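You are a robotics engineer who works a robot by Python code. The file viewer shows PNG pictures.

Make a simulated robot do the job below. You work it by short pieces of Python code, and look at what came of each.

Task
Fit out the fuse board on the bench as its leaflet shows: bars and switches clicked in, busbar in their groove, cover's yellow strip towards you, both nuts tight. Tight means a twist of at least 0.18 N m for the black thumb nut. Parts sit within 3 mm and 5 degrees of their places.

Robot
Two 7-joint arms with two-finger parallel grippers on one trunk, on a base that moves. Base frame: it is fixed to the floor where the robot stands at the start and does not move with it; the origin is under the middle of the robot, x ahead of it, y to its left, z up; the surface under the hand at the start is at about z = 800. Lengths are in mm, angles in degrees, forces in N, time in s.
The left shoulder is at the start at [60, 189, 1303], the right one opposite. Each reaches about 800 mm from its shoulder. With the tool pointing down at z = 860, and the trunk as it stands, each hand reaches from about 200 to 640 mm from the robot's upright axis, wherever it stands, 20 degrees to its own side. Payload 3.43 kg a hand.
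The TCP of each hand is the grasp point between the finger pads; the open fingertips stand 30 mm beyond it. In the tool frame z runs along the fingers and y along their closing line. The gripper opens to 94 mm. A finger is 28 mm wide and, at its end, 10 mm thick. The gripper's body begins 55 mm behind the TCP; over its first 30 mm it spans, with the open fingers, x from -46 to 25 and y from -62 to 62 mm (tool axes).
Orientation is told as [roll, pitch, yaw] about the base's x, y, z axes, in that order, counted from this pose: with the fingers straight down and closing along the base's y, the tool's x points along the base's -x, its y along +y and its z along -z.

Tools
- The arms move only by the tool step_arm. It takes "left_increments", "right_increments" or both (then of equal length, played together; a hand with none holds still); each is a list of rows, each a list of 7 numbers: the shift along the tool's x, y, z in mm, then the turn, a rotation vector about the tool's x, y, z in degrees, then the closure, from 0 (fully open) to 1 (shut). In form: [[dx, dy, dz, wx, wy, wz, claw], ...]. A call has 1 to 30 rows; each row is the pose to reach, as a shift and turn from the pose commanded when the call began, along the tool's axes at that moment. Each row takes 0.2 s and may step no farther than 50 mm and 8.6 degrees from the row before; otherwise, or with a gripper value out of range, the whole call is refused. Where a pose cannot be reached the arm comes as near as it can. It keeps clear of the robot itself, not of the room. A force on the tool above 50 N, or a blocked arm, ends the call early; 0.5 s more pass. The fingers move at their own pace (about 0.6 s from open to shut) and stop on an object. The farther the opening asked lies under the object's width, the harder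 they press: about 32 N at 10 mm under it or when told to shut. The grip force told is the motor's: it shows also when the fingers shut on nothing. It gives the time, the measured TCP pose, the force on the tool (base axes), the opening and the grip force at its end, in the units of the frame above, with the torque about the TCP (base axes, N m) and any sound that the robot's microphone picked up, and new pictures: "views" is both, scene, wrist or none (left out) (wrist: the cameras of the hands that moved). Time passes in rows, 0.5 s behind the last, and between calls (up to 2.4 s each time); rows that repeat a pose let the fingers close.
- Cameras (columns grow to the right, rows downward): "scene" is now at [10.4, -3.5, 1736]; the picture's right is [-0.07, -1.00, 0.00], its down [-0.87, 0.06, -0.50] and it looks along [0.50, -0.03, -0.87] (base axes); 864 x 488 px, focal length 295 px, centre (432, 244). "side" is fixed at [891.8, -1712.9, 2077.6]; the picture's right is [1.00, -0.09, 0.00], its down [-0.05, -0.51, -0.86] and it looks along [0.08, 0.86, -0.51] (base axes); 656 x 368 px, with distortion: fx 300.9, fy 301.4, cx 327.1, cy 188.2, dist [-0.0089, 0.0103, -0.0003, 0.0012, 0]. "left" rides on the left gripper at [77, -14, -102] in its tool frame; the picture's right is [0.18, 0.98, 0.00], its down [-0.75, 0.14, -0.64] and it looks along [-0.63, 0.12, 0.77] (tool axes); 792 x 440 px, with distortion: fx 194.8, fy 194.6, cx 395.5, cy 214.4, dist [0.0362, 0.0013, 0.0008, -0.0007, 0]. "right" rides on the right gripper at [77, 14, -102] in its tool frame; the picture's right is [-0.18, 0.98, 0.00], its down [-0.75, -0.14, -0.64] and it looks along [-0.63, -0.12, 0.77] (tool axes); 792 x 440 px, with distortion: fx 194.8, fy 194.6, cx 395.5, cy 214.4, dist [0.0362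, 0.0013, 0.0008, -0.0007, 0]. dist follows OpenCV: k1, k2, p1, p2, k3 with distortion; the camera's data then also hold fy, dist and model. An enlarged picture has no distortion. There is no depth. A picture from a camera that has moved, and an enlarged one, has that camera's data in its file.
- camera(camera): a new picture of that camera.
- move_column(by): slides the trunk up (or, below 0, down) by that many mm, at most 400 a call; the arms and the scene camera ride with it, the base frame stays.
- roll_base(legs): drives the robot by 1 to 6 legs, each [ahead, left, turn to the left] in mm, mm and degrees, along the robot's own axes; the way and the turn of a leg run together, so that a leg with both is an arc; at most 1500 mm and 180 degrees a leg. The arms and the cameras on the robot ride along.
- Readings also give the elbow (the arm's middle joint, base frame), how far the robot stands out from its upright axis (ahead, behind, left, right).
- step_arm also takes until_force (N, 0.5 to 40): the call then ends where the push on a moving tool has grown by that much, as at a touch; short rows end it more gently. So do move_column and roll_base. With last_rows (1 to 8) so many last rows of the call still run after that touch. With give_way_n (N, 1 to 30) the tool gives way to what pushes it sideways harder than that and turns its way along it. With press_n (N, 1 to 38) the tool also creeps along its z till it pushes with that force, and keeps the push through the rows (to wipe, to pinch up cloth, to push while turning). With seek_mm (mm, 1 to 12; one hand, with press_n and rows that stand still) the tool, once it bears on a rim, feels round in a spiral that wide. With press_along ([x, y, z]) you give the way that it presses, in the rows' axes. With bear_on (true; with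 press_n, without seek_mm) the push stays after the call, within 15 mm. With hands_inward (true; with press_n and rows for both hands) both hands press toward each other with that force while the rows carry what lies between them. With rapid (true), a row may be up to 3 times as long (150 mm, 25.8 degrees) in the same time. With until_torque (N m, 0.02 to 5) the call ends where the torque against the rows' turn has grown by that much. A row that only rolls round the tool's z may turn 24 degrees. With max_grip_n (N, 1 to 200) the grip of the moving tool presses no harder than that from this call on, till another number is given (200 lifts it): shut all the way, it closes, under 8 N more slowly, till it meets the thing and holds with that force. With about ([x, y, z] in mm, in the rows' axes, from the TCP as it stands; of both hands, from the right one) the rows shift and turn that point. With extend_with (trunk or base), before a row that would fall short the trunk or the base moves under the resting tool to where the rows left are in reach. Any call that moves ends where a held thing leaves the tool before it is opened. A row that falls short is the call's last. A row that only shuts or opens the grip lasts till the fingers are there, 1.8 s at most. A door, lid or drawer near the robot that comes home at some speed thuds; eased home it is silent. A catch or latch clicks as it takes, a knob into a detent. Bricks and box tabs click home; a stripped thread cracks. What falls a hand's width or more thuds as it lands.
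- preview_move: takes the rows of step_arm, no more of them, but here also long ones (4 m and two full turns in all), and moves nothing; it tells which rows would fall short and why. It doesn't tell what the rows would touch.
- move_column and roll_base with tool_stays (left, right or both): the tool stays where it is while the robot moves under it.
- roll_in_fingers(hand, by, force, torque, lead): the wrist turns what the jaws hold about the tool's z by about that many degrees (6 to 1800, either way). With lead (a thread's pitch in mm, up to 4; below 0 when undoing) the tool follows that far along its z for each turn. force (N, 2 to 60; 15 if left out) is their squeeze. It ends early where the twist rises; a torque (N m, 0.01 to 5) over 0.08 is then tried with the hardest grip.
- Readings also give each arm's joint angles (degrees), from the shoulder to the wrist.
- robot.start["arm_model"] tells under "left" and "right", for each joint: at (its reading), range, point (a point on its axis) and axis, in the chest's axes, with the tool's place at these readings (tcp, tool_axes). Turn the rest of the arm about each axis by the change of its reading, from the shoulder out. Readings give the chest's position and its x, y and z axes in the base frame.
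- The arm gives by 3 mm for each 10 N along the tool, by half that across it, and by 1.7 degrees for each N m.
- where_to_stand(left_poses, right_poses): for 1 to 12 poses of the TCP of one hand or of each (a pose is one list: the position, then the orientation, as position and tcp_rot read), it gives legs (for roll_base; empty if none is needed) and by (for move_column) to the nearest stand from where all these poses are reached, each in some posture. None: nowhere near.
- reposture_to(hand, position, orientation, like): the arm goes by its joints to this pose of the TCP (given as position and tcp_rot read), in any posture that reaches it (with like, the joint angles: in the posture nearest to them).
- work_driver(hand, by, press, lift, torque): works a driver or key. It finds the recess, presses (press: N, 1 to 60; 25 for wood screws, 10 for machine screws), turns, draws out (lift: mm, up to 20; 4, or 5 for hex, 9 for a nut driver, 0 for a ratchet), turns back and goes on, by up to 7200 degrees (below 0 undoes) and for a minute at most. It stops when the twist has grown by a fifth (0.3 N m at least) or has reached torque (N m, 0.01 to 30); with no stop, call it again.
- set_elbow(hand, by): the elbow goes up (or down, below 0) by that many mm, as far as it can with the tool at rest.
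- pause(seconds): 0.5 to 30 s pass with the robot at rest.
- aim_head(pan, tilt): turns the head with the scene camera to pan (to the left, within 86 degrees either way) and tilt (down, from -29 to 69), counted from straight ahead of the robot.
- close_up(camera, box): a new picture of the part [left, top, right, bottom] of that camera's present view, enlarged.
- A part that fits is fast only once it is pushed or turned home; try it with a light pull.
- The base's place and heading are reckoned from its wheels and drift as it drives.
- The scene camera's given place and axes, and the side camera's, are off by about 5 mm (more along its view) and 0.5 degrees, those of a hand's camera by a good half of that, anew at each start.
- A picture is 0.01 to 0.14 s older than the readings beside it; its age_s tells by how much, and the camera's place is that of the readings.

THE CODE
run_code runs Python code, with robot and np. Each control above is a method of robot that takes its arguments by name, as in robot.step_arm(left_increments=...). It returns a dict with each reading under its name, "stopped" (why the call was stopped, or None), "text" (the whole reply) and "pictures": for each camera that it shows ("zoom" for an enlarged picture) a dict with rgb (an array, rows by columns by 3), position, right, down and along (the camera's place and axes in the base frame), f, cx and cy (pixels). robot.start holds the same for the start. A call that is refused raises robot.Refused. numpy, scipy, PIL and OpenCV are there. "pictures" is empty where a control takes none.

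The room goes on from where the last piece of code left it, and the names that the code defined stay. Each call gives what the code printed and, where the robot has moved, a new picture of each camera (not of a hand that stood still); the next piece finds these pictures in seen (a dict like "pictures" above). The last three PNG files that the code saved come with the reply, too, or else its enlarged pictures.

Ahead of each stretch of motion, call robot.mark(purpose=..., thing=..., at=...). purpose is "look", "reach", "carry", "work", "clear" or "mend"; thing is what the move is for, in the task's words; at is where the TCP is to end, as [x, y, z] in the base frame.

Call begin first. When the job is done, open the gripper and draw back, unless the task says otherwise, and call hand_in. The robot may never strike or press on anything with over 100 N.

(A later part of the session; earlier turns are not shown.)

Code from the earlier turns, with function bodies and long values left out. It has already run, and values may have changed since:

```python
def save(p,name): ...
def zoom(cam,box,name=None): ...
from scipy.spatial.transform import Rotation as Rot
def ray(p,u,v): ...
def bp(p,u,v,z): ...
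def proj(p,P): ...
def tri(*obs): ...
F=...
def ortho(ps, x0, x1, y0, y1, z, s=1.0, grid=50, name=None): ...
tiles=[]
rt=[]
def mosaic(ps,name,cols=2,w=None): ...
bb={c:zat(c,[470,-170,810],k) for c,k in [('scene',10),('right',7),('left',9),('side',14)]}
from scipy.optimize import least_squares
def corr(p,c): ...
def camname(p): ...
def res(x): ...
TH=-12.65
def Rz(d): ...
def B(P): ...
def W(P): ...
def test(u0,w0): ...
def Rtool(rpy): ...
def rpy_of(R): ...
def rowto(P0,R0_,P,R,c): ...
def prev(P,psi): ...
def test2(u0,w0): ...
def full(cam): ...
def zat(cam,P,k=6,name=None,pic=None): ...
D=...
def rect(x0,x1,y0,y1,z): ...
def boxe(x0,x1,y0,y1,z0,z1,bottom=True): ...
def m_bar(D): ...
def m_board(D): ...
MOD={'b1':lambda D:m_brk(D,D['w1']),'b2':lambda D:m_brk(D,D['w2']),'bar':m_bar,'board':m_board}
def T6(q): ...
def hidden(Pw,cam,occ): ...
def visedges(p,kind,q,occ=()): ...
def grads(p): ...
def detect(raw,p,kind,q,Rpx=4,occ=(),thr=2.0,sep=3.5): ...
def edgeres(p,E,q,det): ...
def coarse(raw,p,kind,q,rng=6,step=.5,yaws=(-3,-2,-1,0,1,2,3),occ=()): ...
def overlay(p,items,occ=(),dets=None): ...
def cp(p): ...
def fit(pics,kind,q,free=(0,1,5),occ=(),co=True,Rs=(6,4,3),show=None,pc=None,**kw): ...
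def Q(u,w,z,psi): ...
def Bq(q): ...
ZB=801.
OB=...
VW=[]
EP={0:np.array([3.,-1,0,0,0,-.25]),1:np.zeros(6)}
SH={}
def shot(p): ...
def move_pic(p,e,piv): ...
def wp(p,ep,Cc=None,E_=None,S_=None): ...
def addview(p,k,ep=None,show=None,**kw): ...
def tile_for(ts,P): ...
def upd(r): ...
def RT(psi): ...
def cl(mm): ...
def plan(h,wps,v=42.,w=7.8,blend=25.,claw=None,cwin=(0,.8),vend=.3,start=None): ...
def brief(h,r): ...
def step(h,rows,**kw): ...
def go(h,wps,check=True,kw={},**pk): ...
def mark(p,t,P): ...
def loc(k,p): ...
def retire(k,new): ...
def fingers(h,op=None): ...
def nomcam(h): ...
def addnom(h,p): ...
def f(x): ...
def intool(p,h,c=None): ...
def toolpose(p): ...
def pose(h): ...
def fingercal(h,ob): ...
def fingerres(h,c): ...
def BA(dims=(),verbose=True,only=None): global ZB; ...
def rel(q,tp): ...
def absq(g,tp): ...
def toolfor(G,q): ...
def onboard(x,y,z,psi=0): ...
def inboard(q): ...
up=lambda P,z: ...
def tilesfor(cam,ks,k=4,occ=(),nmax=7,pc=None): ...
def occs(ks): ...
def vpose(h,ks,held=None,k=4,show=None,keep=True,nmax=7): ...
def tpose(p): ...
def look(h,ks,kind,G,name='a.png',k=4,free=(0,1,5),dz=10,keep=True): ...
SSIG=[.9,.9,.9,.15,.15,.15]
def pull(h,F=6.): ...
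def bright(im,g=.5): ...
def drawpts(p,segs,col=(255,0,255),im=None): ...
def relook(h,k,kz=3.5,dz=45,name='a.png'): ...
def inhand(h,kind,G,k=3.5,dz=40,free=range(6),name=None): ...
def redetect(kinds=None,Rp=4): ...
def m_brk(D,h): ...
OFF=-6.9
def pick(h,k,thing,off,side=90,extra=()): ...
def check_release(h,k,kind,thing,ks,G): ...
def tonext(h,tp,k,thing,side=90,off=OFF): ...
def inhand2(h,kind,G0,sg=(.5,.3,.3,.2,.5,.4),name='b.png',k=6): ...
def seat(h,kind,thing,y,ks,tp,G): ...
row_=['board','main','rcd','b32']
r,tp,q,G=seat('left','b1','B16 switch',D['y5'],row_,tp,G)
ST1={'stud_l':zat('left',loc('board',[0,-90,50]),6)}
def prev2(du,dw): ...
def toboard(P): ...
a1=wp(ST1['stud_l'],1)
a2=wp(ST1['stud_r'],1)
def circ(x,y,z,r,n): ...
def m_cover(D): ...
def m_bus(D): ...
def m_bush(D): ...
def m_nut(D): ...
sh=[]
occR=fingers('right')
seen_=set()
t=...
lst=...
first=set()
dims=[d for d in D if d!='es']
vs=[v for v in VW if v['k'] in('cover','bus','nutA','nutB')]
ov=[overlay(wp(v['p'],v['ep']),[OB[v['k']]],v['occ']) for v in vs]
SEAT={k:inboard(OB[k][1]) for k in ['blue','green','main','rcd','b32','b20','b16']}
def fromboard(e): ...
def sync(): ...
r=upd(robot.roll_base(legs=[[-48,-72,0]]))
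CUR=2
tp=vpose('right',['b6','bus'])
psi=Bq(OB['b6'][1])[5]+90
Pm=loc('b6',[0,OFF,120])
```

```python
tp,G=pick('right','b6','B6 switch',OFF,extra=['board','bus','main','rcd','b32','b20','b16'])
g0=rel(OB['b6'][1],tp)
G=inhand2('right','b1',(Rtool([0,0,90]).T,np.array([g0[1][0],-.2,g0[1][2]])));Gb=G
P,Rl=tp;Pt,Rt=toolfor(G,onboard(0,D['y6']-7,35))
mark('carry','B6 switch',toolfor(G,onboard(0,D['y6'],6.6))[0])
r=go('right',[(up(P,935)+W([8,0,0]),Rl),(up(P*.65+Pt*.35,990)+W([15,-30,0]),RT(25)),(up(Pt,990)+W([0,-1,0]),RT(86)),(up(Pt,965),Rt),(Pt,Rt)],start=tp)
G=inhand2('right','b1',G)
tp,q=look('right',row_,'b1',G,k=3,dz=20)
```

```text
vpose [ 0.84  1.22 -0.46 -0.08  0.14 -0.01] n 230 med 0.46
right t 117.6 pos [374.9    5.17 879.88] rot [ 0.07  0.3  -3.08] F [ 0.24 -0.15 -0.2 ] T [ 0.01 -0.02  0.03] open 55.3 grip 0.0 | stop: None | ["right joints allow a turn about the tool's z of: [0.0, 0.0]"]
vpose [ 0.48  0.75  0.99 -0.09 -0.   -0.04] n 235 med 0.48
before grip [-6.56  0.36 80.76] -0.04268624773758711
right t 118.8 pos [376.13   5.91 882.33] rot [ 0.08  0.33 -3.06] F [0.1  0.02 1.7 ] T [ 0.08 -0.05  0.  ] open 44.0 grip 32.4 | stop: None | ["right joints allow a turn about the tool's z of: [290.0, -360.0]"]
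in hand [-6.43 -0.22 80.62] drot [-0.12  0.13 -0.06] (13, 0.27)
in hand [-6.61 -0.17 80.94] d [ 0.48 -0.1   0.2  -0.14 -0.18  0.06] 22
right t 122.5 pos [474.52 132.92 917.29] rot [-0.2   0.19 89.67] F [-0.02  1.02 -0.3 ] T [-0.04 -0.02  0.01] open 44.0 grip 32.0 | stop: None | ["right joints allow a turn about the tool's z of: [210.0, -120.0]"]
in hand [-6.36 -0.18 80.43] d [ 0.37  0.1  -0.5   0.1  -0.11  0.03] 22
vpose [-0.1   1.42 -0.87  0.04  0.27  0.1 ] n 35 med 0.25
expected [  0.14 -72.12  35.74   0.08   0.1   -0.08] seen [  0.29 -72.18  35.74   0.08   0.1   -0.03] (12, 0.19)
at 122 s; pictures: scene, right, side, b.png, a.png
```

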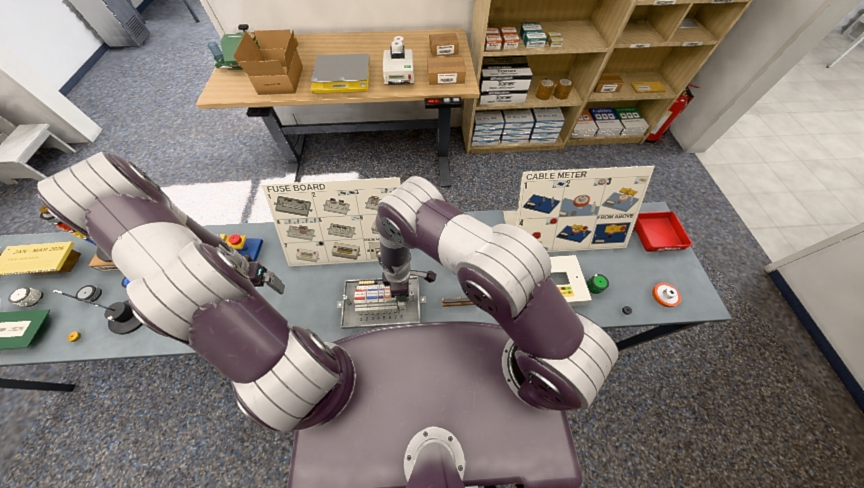

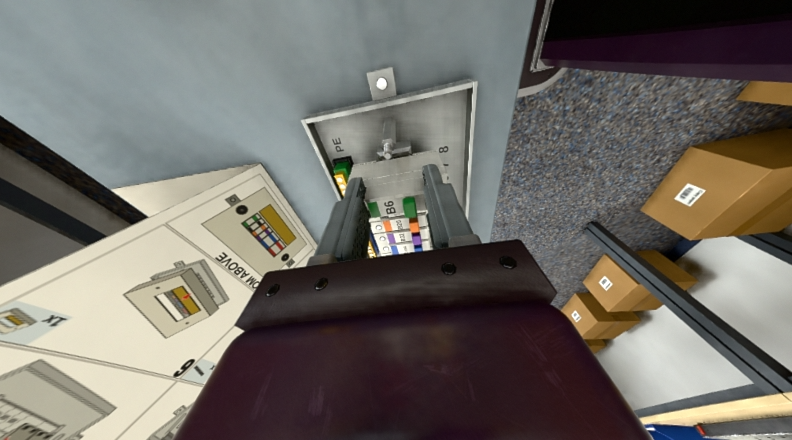

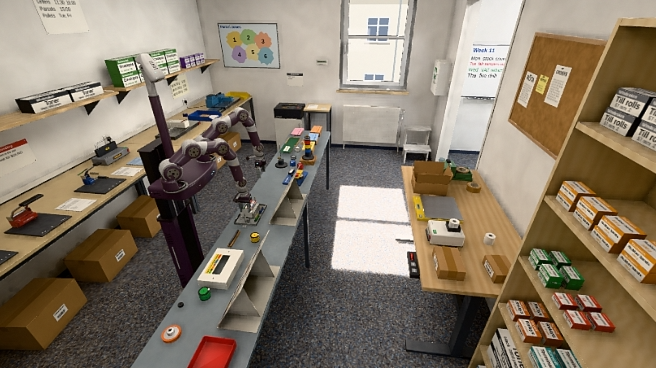

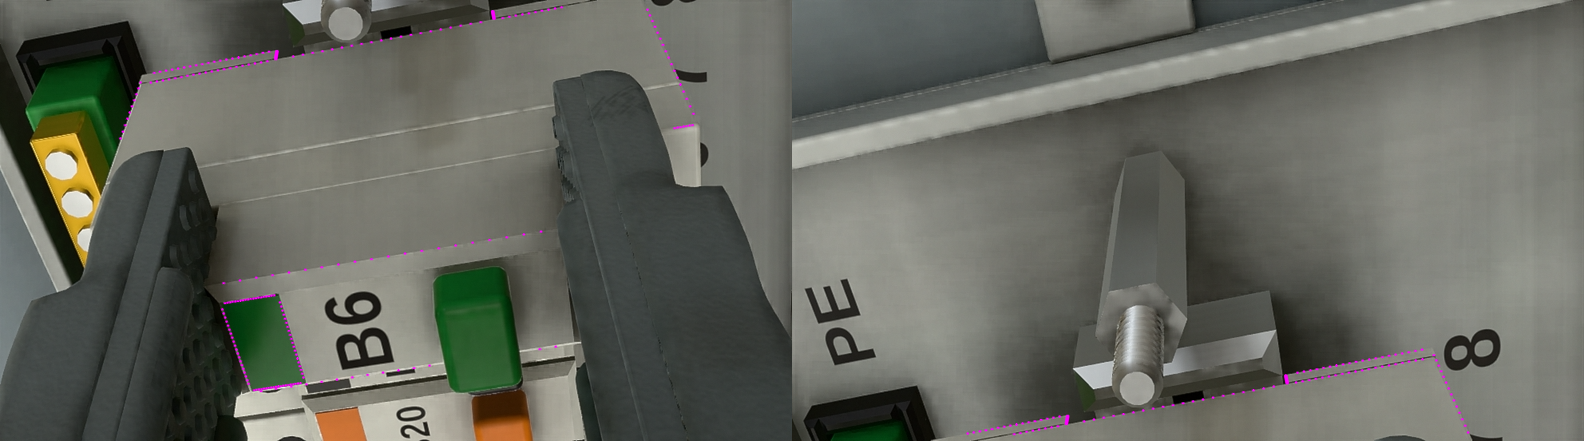

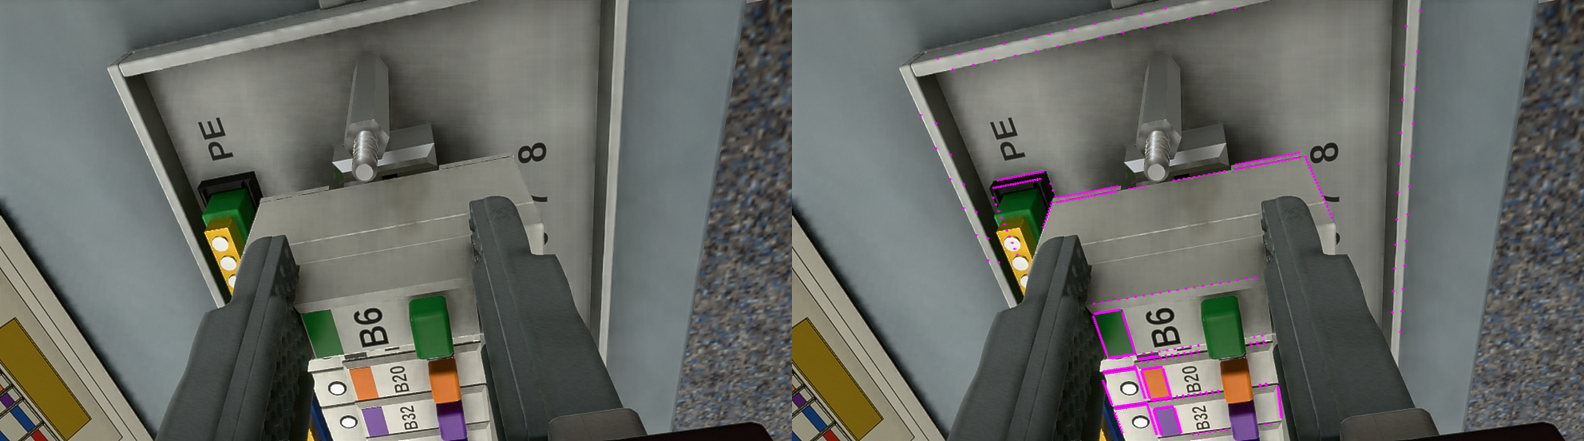

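```python
y=D['y6']
r=go('right',[toolfor(G,onboard(0.05,y,27)),toolfor(G,onboard(0.05,y,12.5))],start=tp,v=4.5,blend=2,vend=.6,kw=dict(until_force=6))
tp,q=look('right',row_,'b1',G,k=3,dz=20,name='b.png',keep=False);e=inboard(absq(G,tp))
assert r['stopped'] is None and abs(e[0])<1.2 and abs(e[1]-y)<1.2
mark('work','B6 switch',toolfor(G,onboard(0,y,6.6))[0])
r=go('right',[toolfor(G,onboard(0.,y,min(10.6,e[2]-1))),toolfor(G,onboard(0.,y,2))],start=tp,v=1.8,blend=.5,vend=1,kw=dict(until_force=8))
tp,q=look('right',row_,'b1',G,k=3,dz=20,keep=False)
```

```text
right t 124.3 pos [473.53 139.24 891.82] rot [-0.2   0.17 89.73] F [-0.64  1.5  -1.2 ] T [ 0.   -0.01 -0.04] open 44.0 grip 31.5 | stop: None | ["right joints allow a turn about the tool's z of: [210.0, -130.0]"]
vpose [ 0.34  1.18  0.44  0.1   0.15 -0.04] n 29 med 0.31
expected [  0.15 -65.68  11.73   0.19   0.    -0.16] seen [  0.23 -65.72  11.73   0.19   0.    -0.24] (11, 0.21)
right t 126.2 pos [474.55 140.44 889.01] rot [ 0.06  0.2  90.12] F [ 0.83 -0.94 -0.5 ] T [ 0.05 -0.01  0.02] open 44.0 grip 31.9 | stop: stopped in row 7 (right hand): the force on the tool changed by as much as was asked; the commanded pose now lies on the row's line, as far along as the tool got | ["right joints allow a turn about the tool's z of: [210.0, -130.0]", 'heard: snap', "stopped in row 7 (right hand): the force on the tool changed by as much as was asked; the commanded pose now lies on the row's line, as far along as the tool got"]
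vpose [-0.32  0.95 -1.51  0.04  0.15  0.06] n 28 med 0.26
expected [  0.07 -65.04   6.9    0.1    0.24   0.33] seen [  0.19 -65.1    6.9    0.1    0.24   0.3 ] (13, 0.18)
at 126 s; pictures: scene, right, side, b.png, a.png
```

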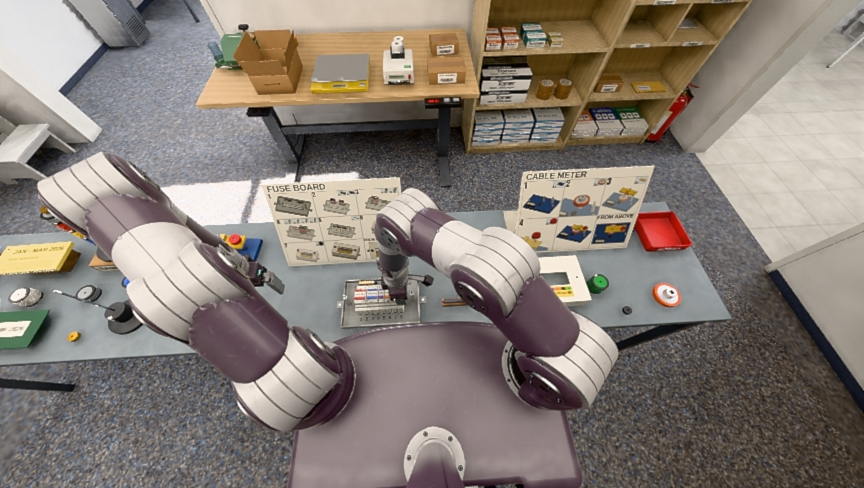

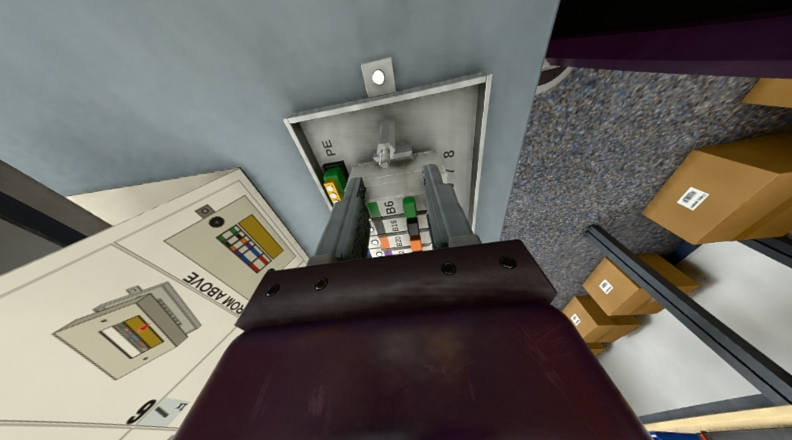

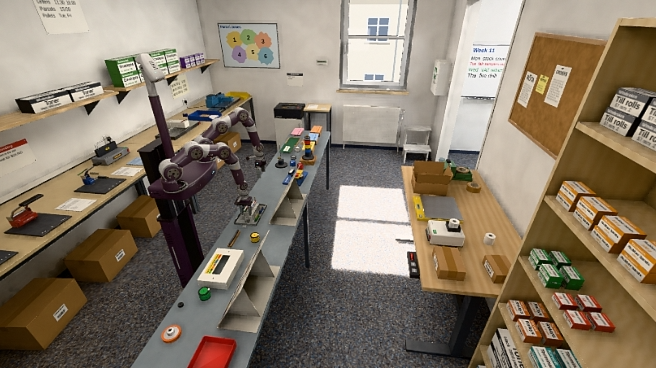

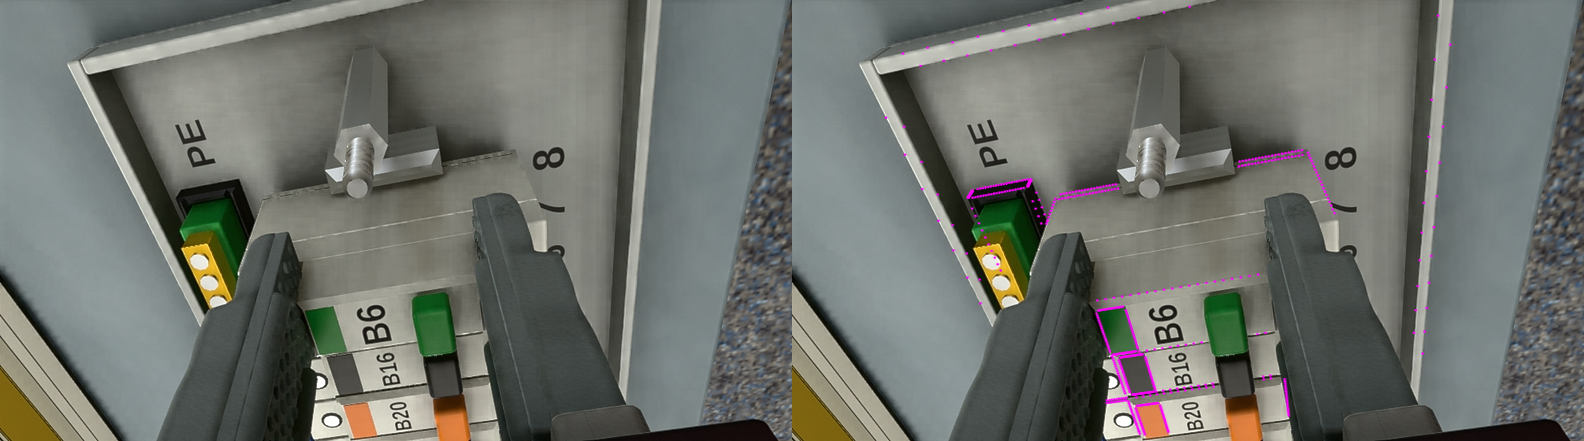

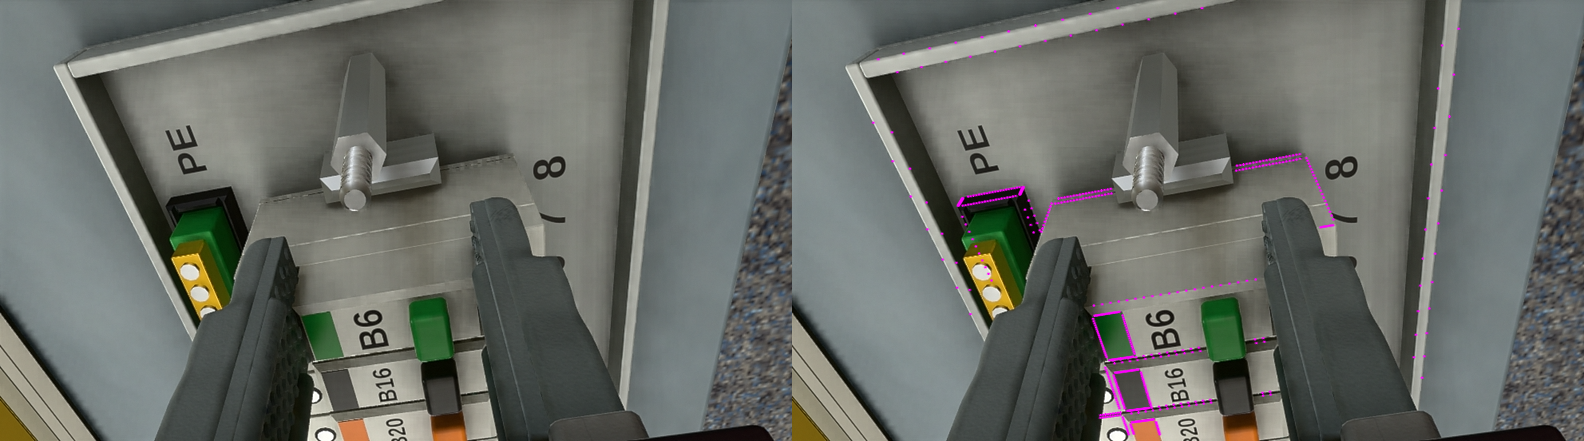

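```python
tp=check_release('right','b6','b1','B6 switch',row_,G);row_.append('b6');SEAT['b6']=inboard(OB['b6'][1])
YG=-D['ul']-3.5
psi=Bq(OB['bus'][1])[5]+90;Pm=loc('bus',[0,YG,70])
mark('reach','busbar',loc('bus',[0,YG,44.5]))
go('right',[(up(tp[0],940),tp[1]),(up(tp[0]*.88+Pm*.12,950),None),(up(Pm*.9+tp[0]*.1,925),RT(psi)),(Pm,RT(psi))],start=tp,claw=cl(26),cwin=(.45,.85),blend=20)
p=zat('right',loc('bus',[0,-55,20]),4);sh=[];q,i=fit(p,*OB['bus'],show=sh,occ=fingers('right'),yaws=(-.5,0,.5));print(Bq(q),Bq(OB['bus'][1]),i)
p2=zat('scene',loc('board',[0,0,40]),8);p3=zat('left',loc('board',[-20,20,60]),4);p4=zat('scene',loc('bus',[0,0,10]),8)
mosaic([sh[0],p2,p3,overlay(wp(p4,CUR),[OB['bus']])],'a.png')
```

```text
right t 126.9 pos [474.52 140.42 889.02] rot [ 0.02  0.21 90.11] F [ 3.3  -0.08 -7.2 ] T [0.04 0.27 0.04] open 44.0 grip 31.6 | stop: None | ["right joints allow a turn about the tool's z of: [210.0, -130.0]"]
vpose [-0.29  0.97 -1.55  0.04  0.16  0.07] n 28 med 0.29
expected [  0.07 -65.04   6.86   0.1    0.21   0.33] seen [  0.19 -65.1    6.86   0.1    0.21   0.33] (13, 0.19)
right t 127.9 pos [473.4  139.72 886.68] rot [-0.49  0.26 90.04] F [ 0.29  0.07 -0.7 ] T [-0.    0.02  0.02] open 54.1 grip 0.1 | stop: None | ["right joints allow a turn about the tool's z of: [210.0, -130.0]"]
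right t 130.6 pos [ 455.38 -139.45  872.49] rot [-0.42  0.32 89.55] F [ 0.37  0.19 -0.3 ] T [0.01 0.02 0.02] open 27.8 grip 0.0 | stop: None | ["right joints allow a turn about the tool's z of: [360.0, -240.0]"]
[457.87 -64.18 800.13   0.     0.    -0.5 ] [457.38 -62.78 800.13   0.     0.    -0.22] (10, 0.19)
at 131 s; pictures: scene, right, side, a.png
```

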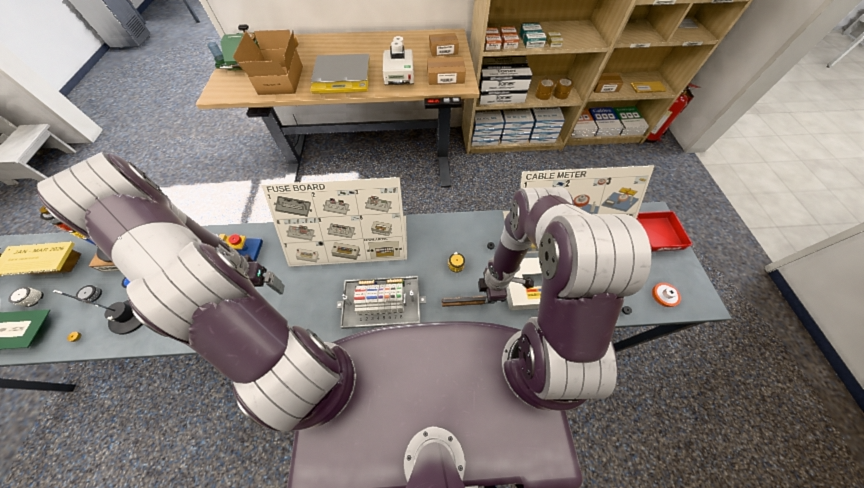

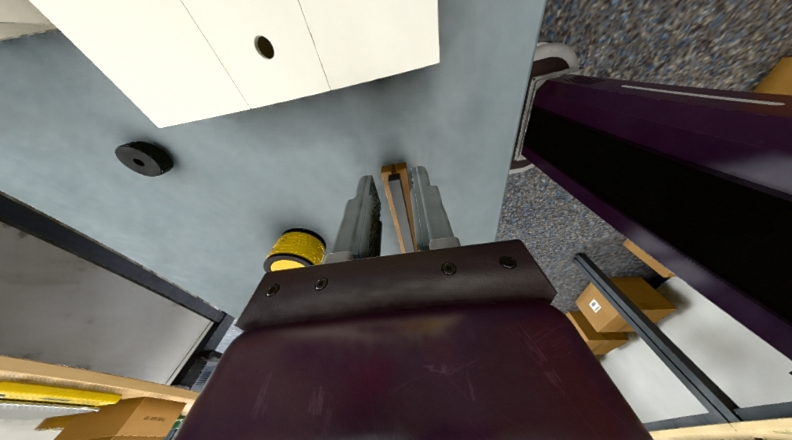

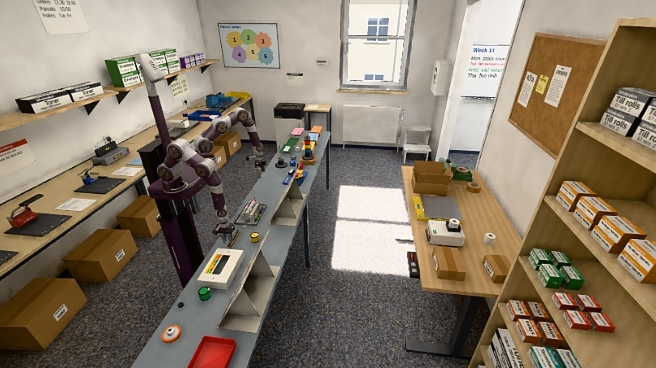

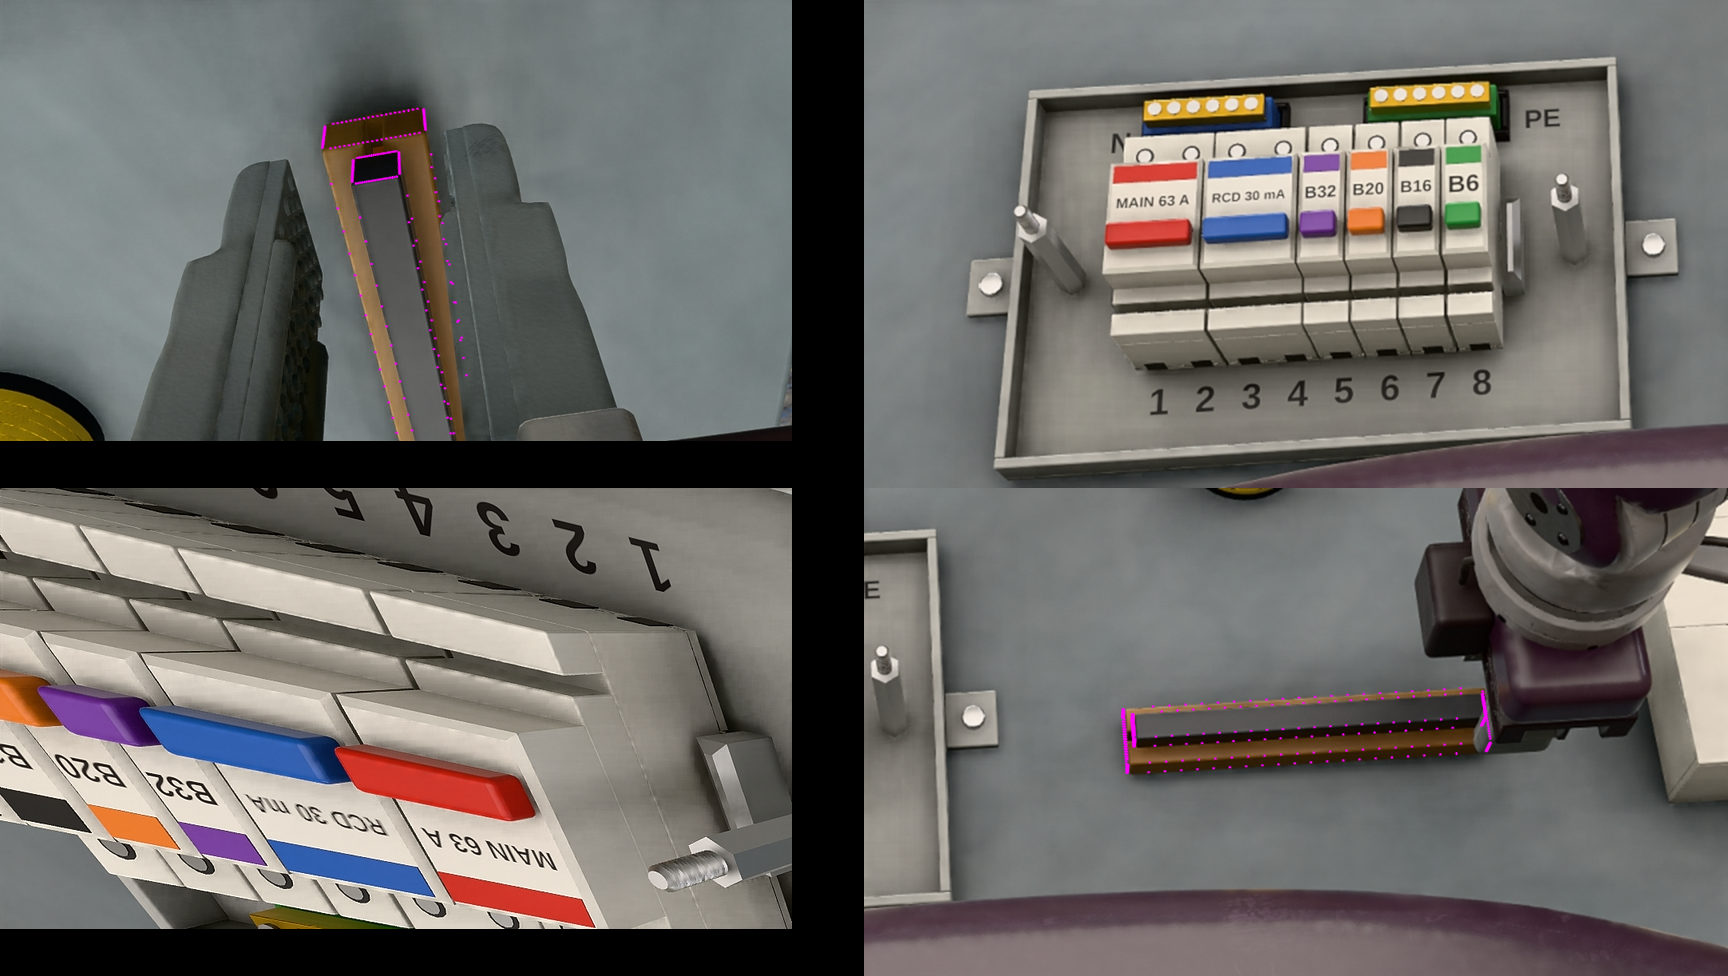

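```python
addview(p4,'bus',occ=fingers('right'),rng=2,yaws=(0,));addview(p2,'board',occ=occs(list(SEAT)),rng=2,yaws=(0,))
tp=vpose('right',['bus','cover','nutA'])
YG=-D['ul']-5.3
r=go('right',[(loc('bus',[0,YG,60]),RT(psi)),(loc('bus',[0,YG,44.3]),RT(psi))],start=tp,claw=cl(20),v=18,blend=5)
tp=vpose('right',['bus','cover','nutA']);g=rel(OB['bus'][1],tp);dps=psi-rpy_of(Rz(-TH)@tp[1])[2]
endp=tp[1].T@(loc('bus',[0,-D['ul'],18.6])-tp[0]);print(endp,dps,rpy_of(Rz(-TH)@tp[1]))
save(overlay(wp(zat('right',loc('bus',[0,-60,20]),5),CUR),[OB['bus']],fingers('right')),'a.png')
```

```text
vpose [ 0.24  1.42 -0.81  0.08 -0.    0.07] n 20 med 0.49
right t 131.7 pos [ 458.09 -142.4   843.93] rot [-0.07 -0.08 89.91] F [-0.28 -0.58  0.7 ] T [-0.03 -0.02  0.01] open 21.7 grip 0.0 | stop: None | ["right joints allow a turn about the tool's z of: [360.0, -240.0]"]
vpose [ 1.1   1.83 -0.19  0.06  0.1  -0.05] n 48 med 0.22
[-5.7   1.52 25.04] -0.0781185607530972 [ 0.05 -0.12 89.86]
at 132 s; pictures: scene, right, side, a.png
```

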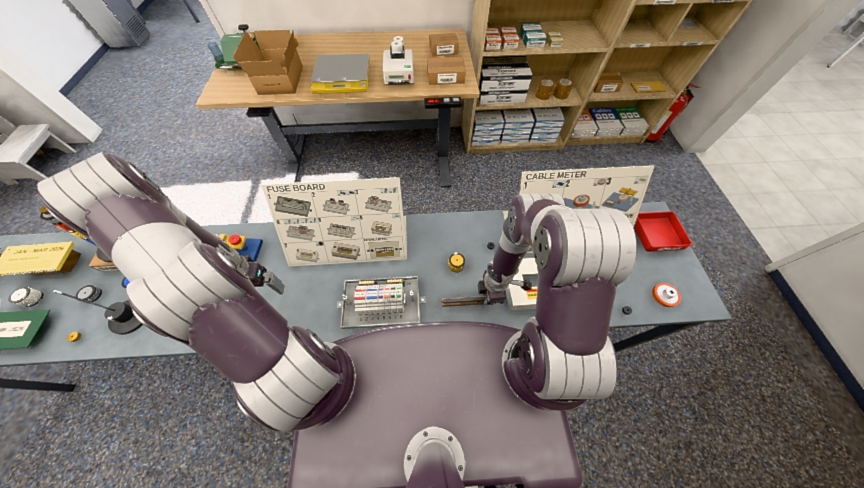

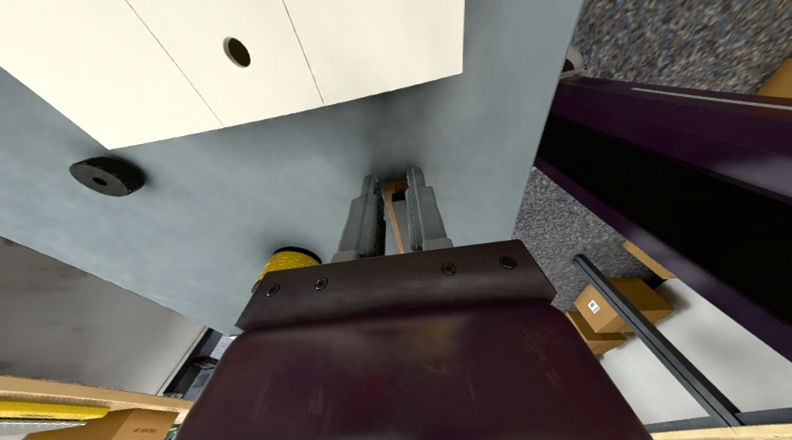

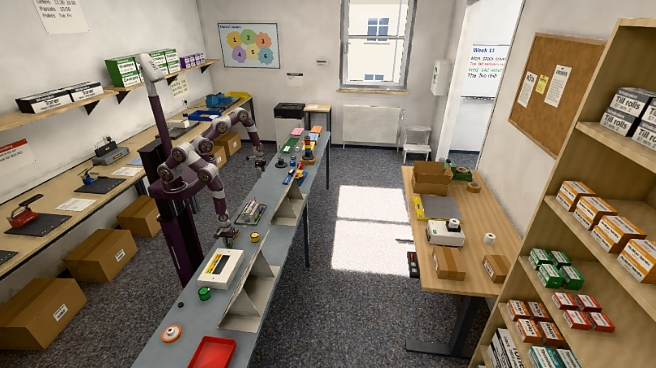

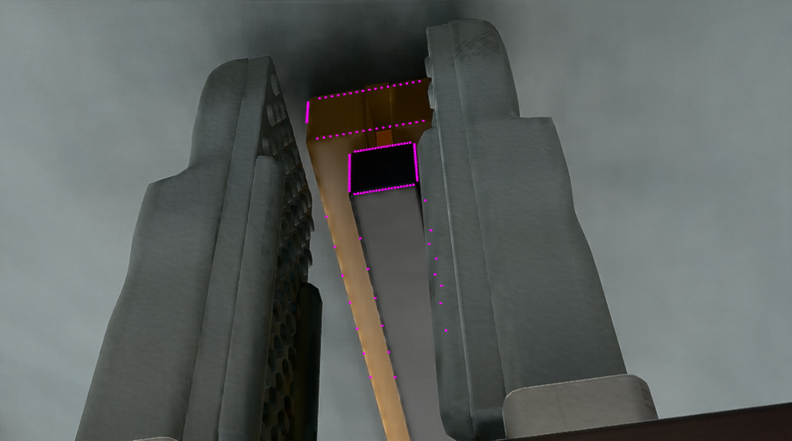

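```python
r=step('right',[[-0.4,1.6,-0.5,0,0,0,cl(16)],[-0.4,1.6,-0.5,0,0,0,1.0]])
tp=vpose('right',['cover','nutA'],keep=False);G=rel(OB['bus'][1],tp);print(G[1]);assert 8<r['right_opening']<11.5
retire('bus','bus0')
mark('carry','busbar',toolfor(G,onboard(-30.5,-11.7,41.2))[0])
r=go('right',[(tp[0]+[0,0,30],tp[1])],start=tp,v=14,vend=1)
tp=vpose('right',['cover','nutA'],keep=False);qe=absq(G,tp)
p4=zat('scene',loc(qe,[0,0,15]),9);p5=zat('right',loc(qe,[0,-60,20]),5);p6_=zat('side',loc(qe,[0,0,15]),12)
q,i=fit(p4,'bus',qe,free=range(6),co=False,occ=fingers('right'));print(Bq(qe),Bq(q),i)
mosaic([p4,overlay(wp(p4,CUR),[('bus',qe)]),overlay(wp(p5,CUR),[('bus',qe)],fingers('right')),p6_],'a.png')
```

```text
right t 132.2 pos [ 458.58 -141.16  844.36] rot [-0.08 -0.03 89.71] F [1.37 0.31 0.4 ] T [-0.04 -0.03  0.01] open 9.4 grip 32.1 | stop: None | ["right joints allow a turn about the tool's z of: [360.0, -240.0]"]
vpose [ 0.96  1.05 -0.88 -0.    0.1   0.33] n 37 med 0.32
[-77.09   1.2   43.3 ]
right t 133.5 pos [ 456.31 -141.05  876.05] rot [-0.05 -0.1  89.84] F [-0.31  0.03 -0.5 ] T [-0.01  0.04 -0.01] open 9.3 grip 32.1 | stop: None | ["right joints allow a turn about the tool's z of: [360.0, -240.0]"]
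vpose [ 1.31  1.15  0.22  0.03 -0.03 -0.01] n 6 med 0.23
[456.48 -62.39 833.2    0.13  -0.09  -0.43] [456.47 -62.4  830.97  -0.52  -0.18  -0.05] (3, 0.08)
at 133 s; pictures: scene, right, side, a.png
```

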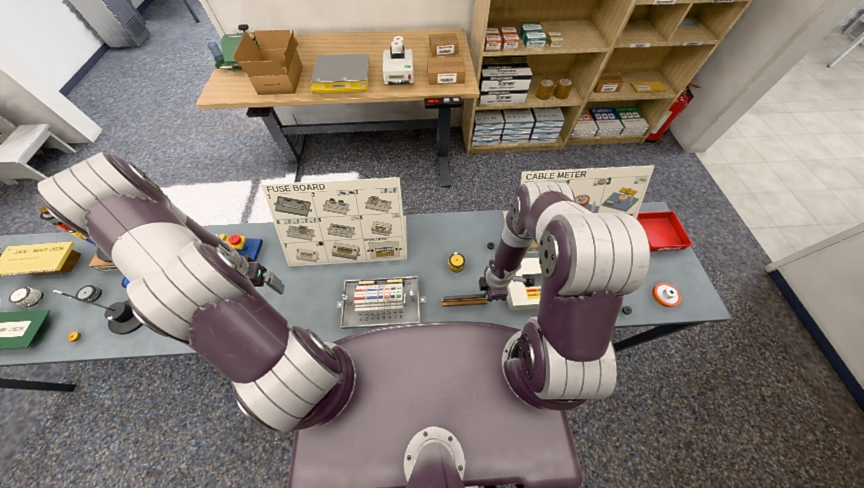

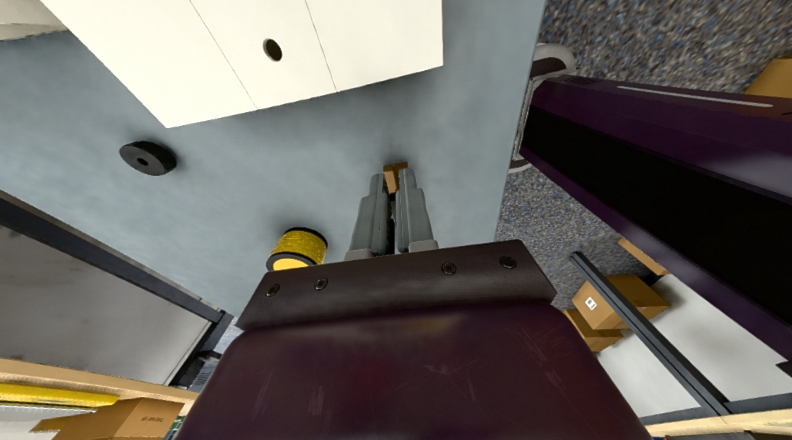

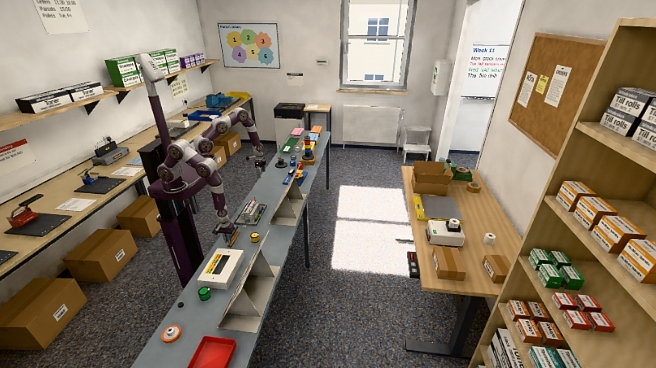

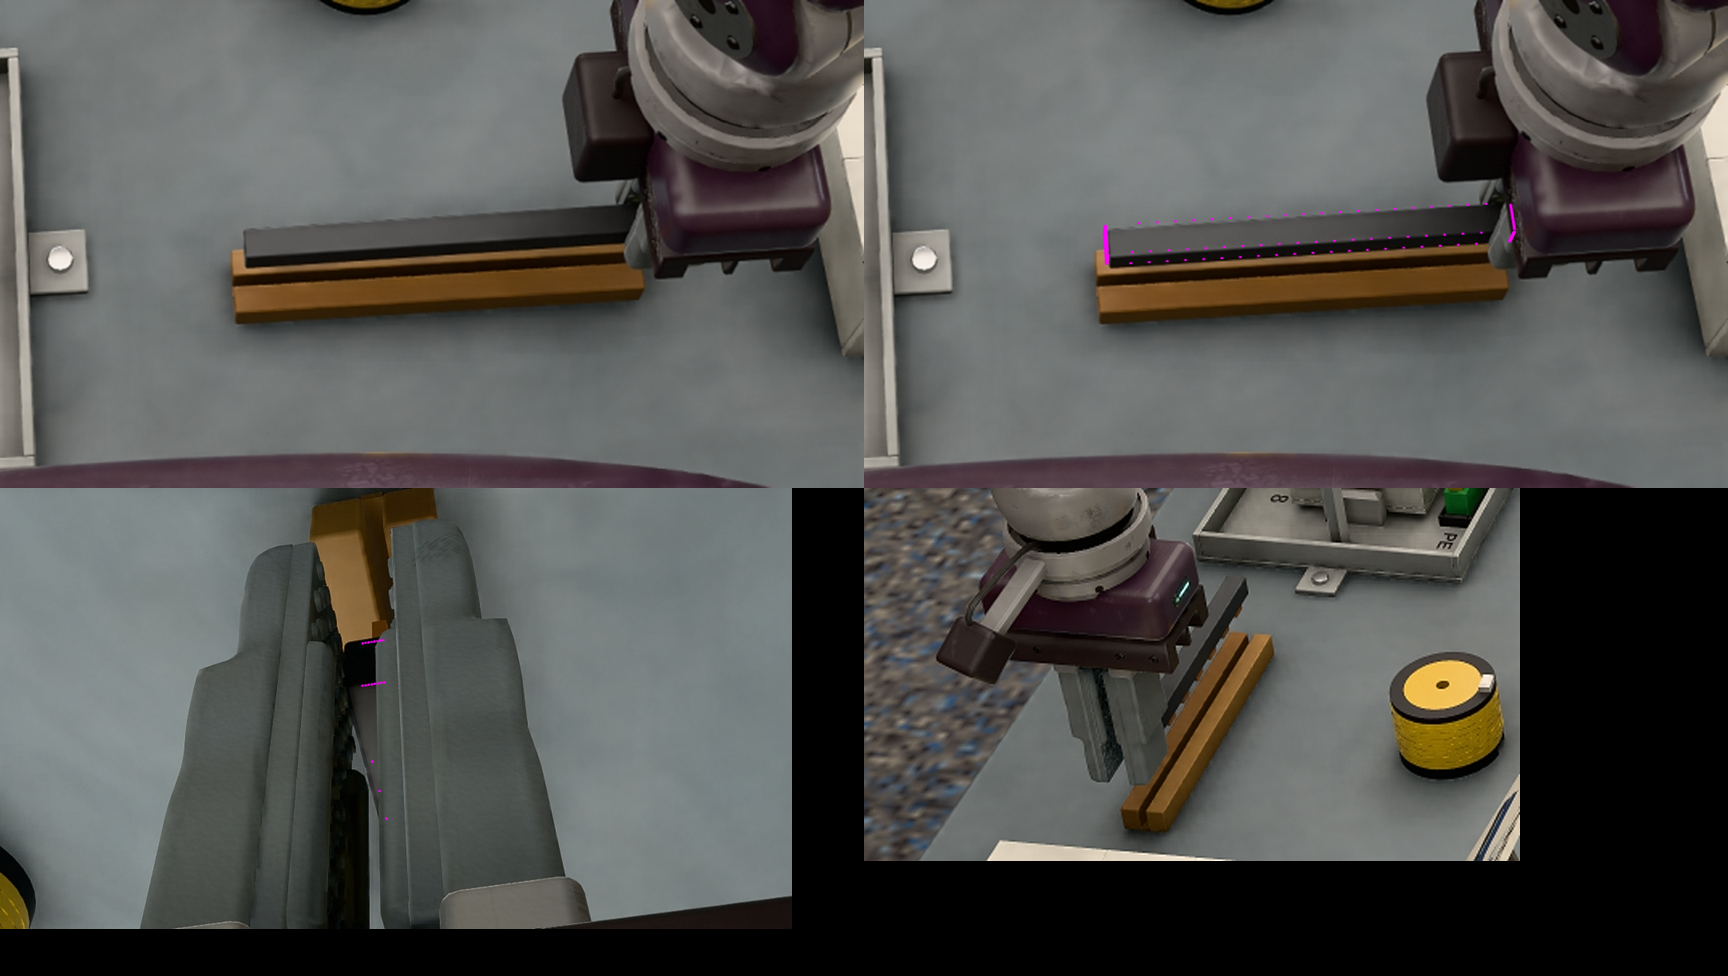

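```python
G=(Rtool([0,0,90]).T,np.array([-77.0,0.,43.4]))
Pt,Rt=toolfor(G,onboard(-36,-17,67));P=tp[0]
r=go('right',[(up(P*.85+Pt*.15,925)+W([-12,0,0]),Rt),(up(Pt*.88+P*.12,930)+W([-3,0,0]),Rt),(Pt,Rt)],start=tp,v=32)
def vshot(cam,ks,occ=(),k=4,nmax=6):
    ts=tilesfor(cam,ks,k,list(occ)+occs(ks),nmax);s_=shot(ts[0]);SH[s_]=SH.get(s_,np.zeros(6));Es={kk:MOD[OB[kk][0]](D)[0] for kk in ks}
    for t in ts: grads(t)
    for Rp,fs in [(8,3),(4,1.5),(3,1)]:
        dd=[(t,kk,detect(t,wp(t,CUR),*OB[kk],Rp,list(occ)+occs([x for x in ks if x!=kk]))) for t in ts for kk in ks]
        f=lambda x:np.concatenate([edgeres(wp(t,CUR,S_={s_:x}),Es[kk],OB[kk][1],d) for t,kk,d in dd if d]+[x/SSIG])
        s=least_squares(f,SH[s_],loss='cauchy',f_scale=fs);SH[s_]=s.x
    print('vshot',cam,s.x,sum(len(d[2]) for d in dd),round(float(np.median(np.abs(s.fun))),2))
ALL=row_+['blue','green']
def lookbus(G,qe=None,name='a.png',free=(0,1,2,3,5)):
    tp=vpose('right',ALL,('bus',G) if qe is None else None,keep=False);qe=absq(G,tp) if qe is None else qe
    oc=fingers('right')+[(T6(qe),MOD['bus'](D)[1]+np.array([-3,3,-3,3,-12,3]))]
    vshot('scene',ALL,oc,k=8);vshot('left',ALL,oc)
    ps=[zat('scene',loc(qe,[0,0,15]),11),zat('left',loc(qe,[0,45,15]),6),zat('left',loc(qe,[0,-30,15]),6),zat('right',loc(qe,[0,-65,15]),6)]
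    pcs=[wp(p,CUR) for p in ps];E=MOD['bus'](D)[0];e0=inboard(qe);x=np.zeros(6);oc=fingers('right')+occs(ALL)
    for Rp in (14,7,4,3):
        dd=[detect(p,pc,'bus',fromboard(e0+x),Rp*(.6 if p['cam']=='scene' else 1),oc) for p,pc in zip(ps,pcs)]
        s=least_squares(lambda x:np.concatenate([edgeres(pc,E,fromboard(e0+x),d) for pc,d in zip(pcs,dd)]+[x/[2,2,2,2,.5,1]]),x,loss='soft_l1');x=s.x
    q=fromboard(e0+x);print('exp',e0,'seen',e0+x,[len(d) for d in dd],np.median(np.abs(s.fun)))
    print('teeth L',toboard(loc(q,[0,69,2.4])),'R',toboard(loc(q,[0,-69,2.4])),'finger edge',toboard(tp[0]+tp[1]@[-14,0,30]))
    mosaic([overlay(pc,[('bus',q)],oc) for pc in pcs],name);return tp,q
tp,q=lookbus(G)
```

```text
right t 136.2 pos [435.64 118.13 910.17] rot [-0.31  0.01 89.85] F [-0.3  -0.48 -0.2 ] T [-0.01 -0.    0.02] open 9.3 grip 32.1 | stop: None | ["right joints allow a turn about the tool's z of: [360.0, -290.0]"]
vpose [ 0.33  0.55 -1.11  0.08  0.26  0.07] n 55 med 0.29
vshot scene [ 0.76  1.72  0.11 -0.04  0.01 -0.02] 106 0.26
vshot left [ 0.17  2.01  0.96 -0.07 -0.08 -0.03] 307 0.39
exp [-38.29 -16.81  65.49   0.01  -0.04   0.16] seen [-38.67 -16.79  63.91  -0.74  -0.56   0.47] [5, 5, 5, 2] 0.5977176916753699
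teeth L [-39.25  52.24  65.42] R [-38.14 -85.75  67.19] finger edge [-38.12 -79.81  78.88]
at 136 s; pictures: scene, right, side, a.png
```

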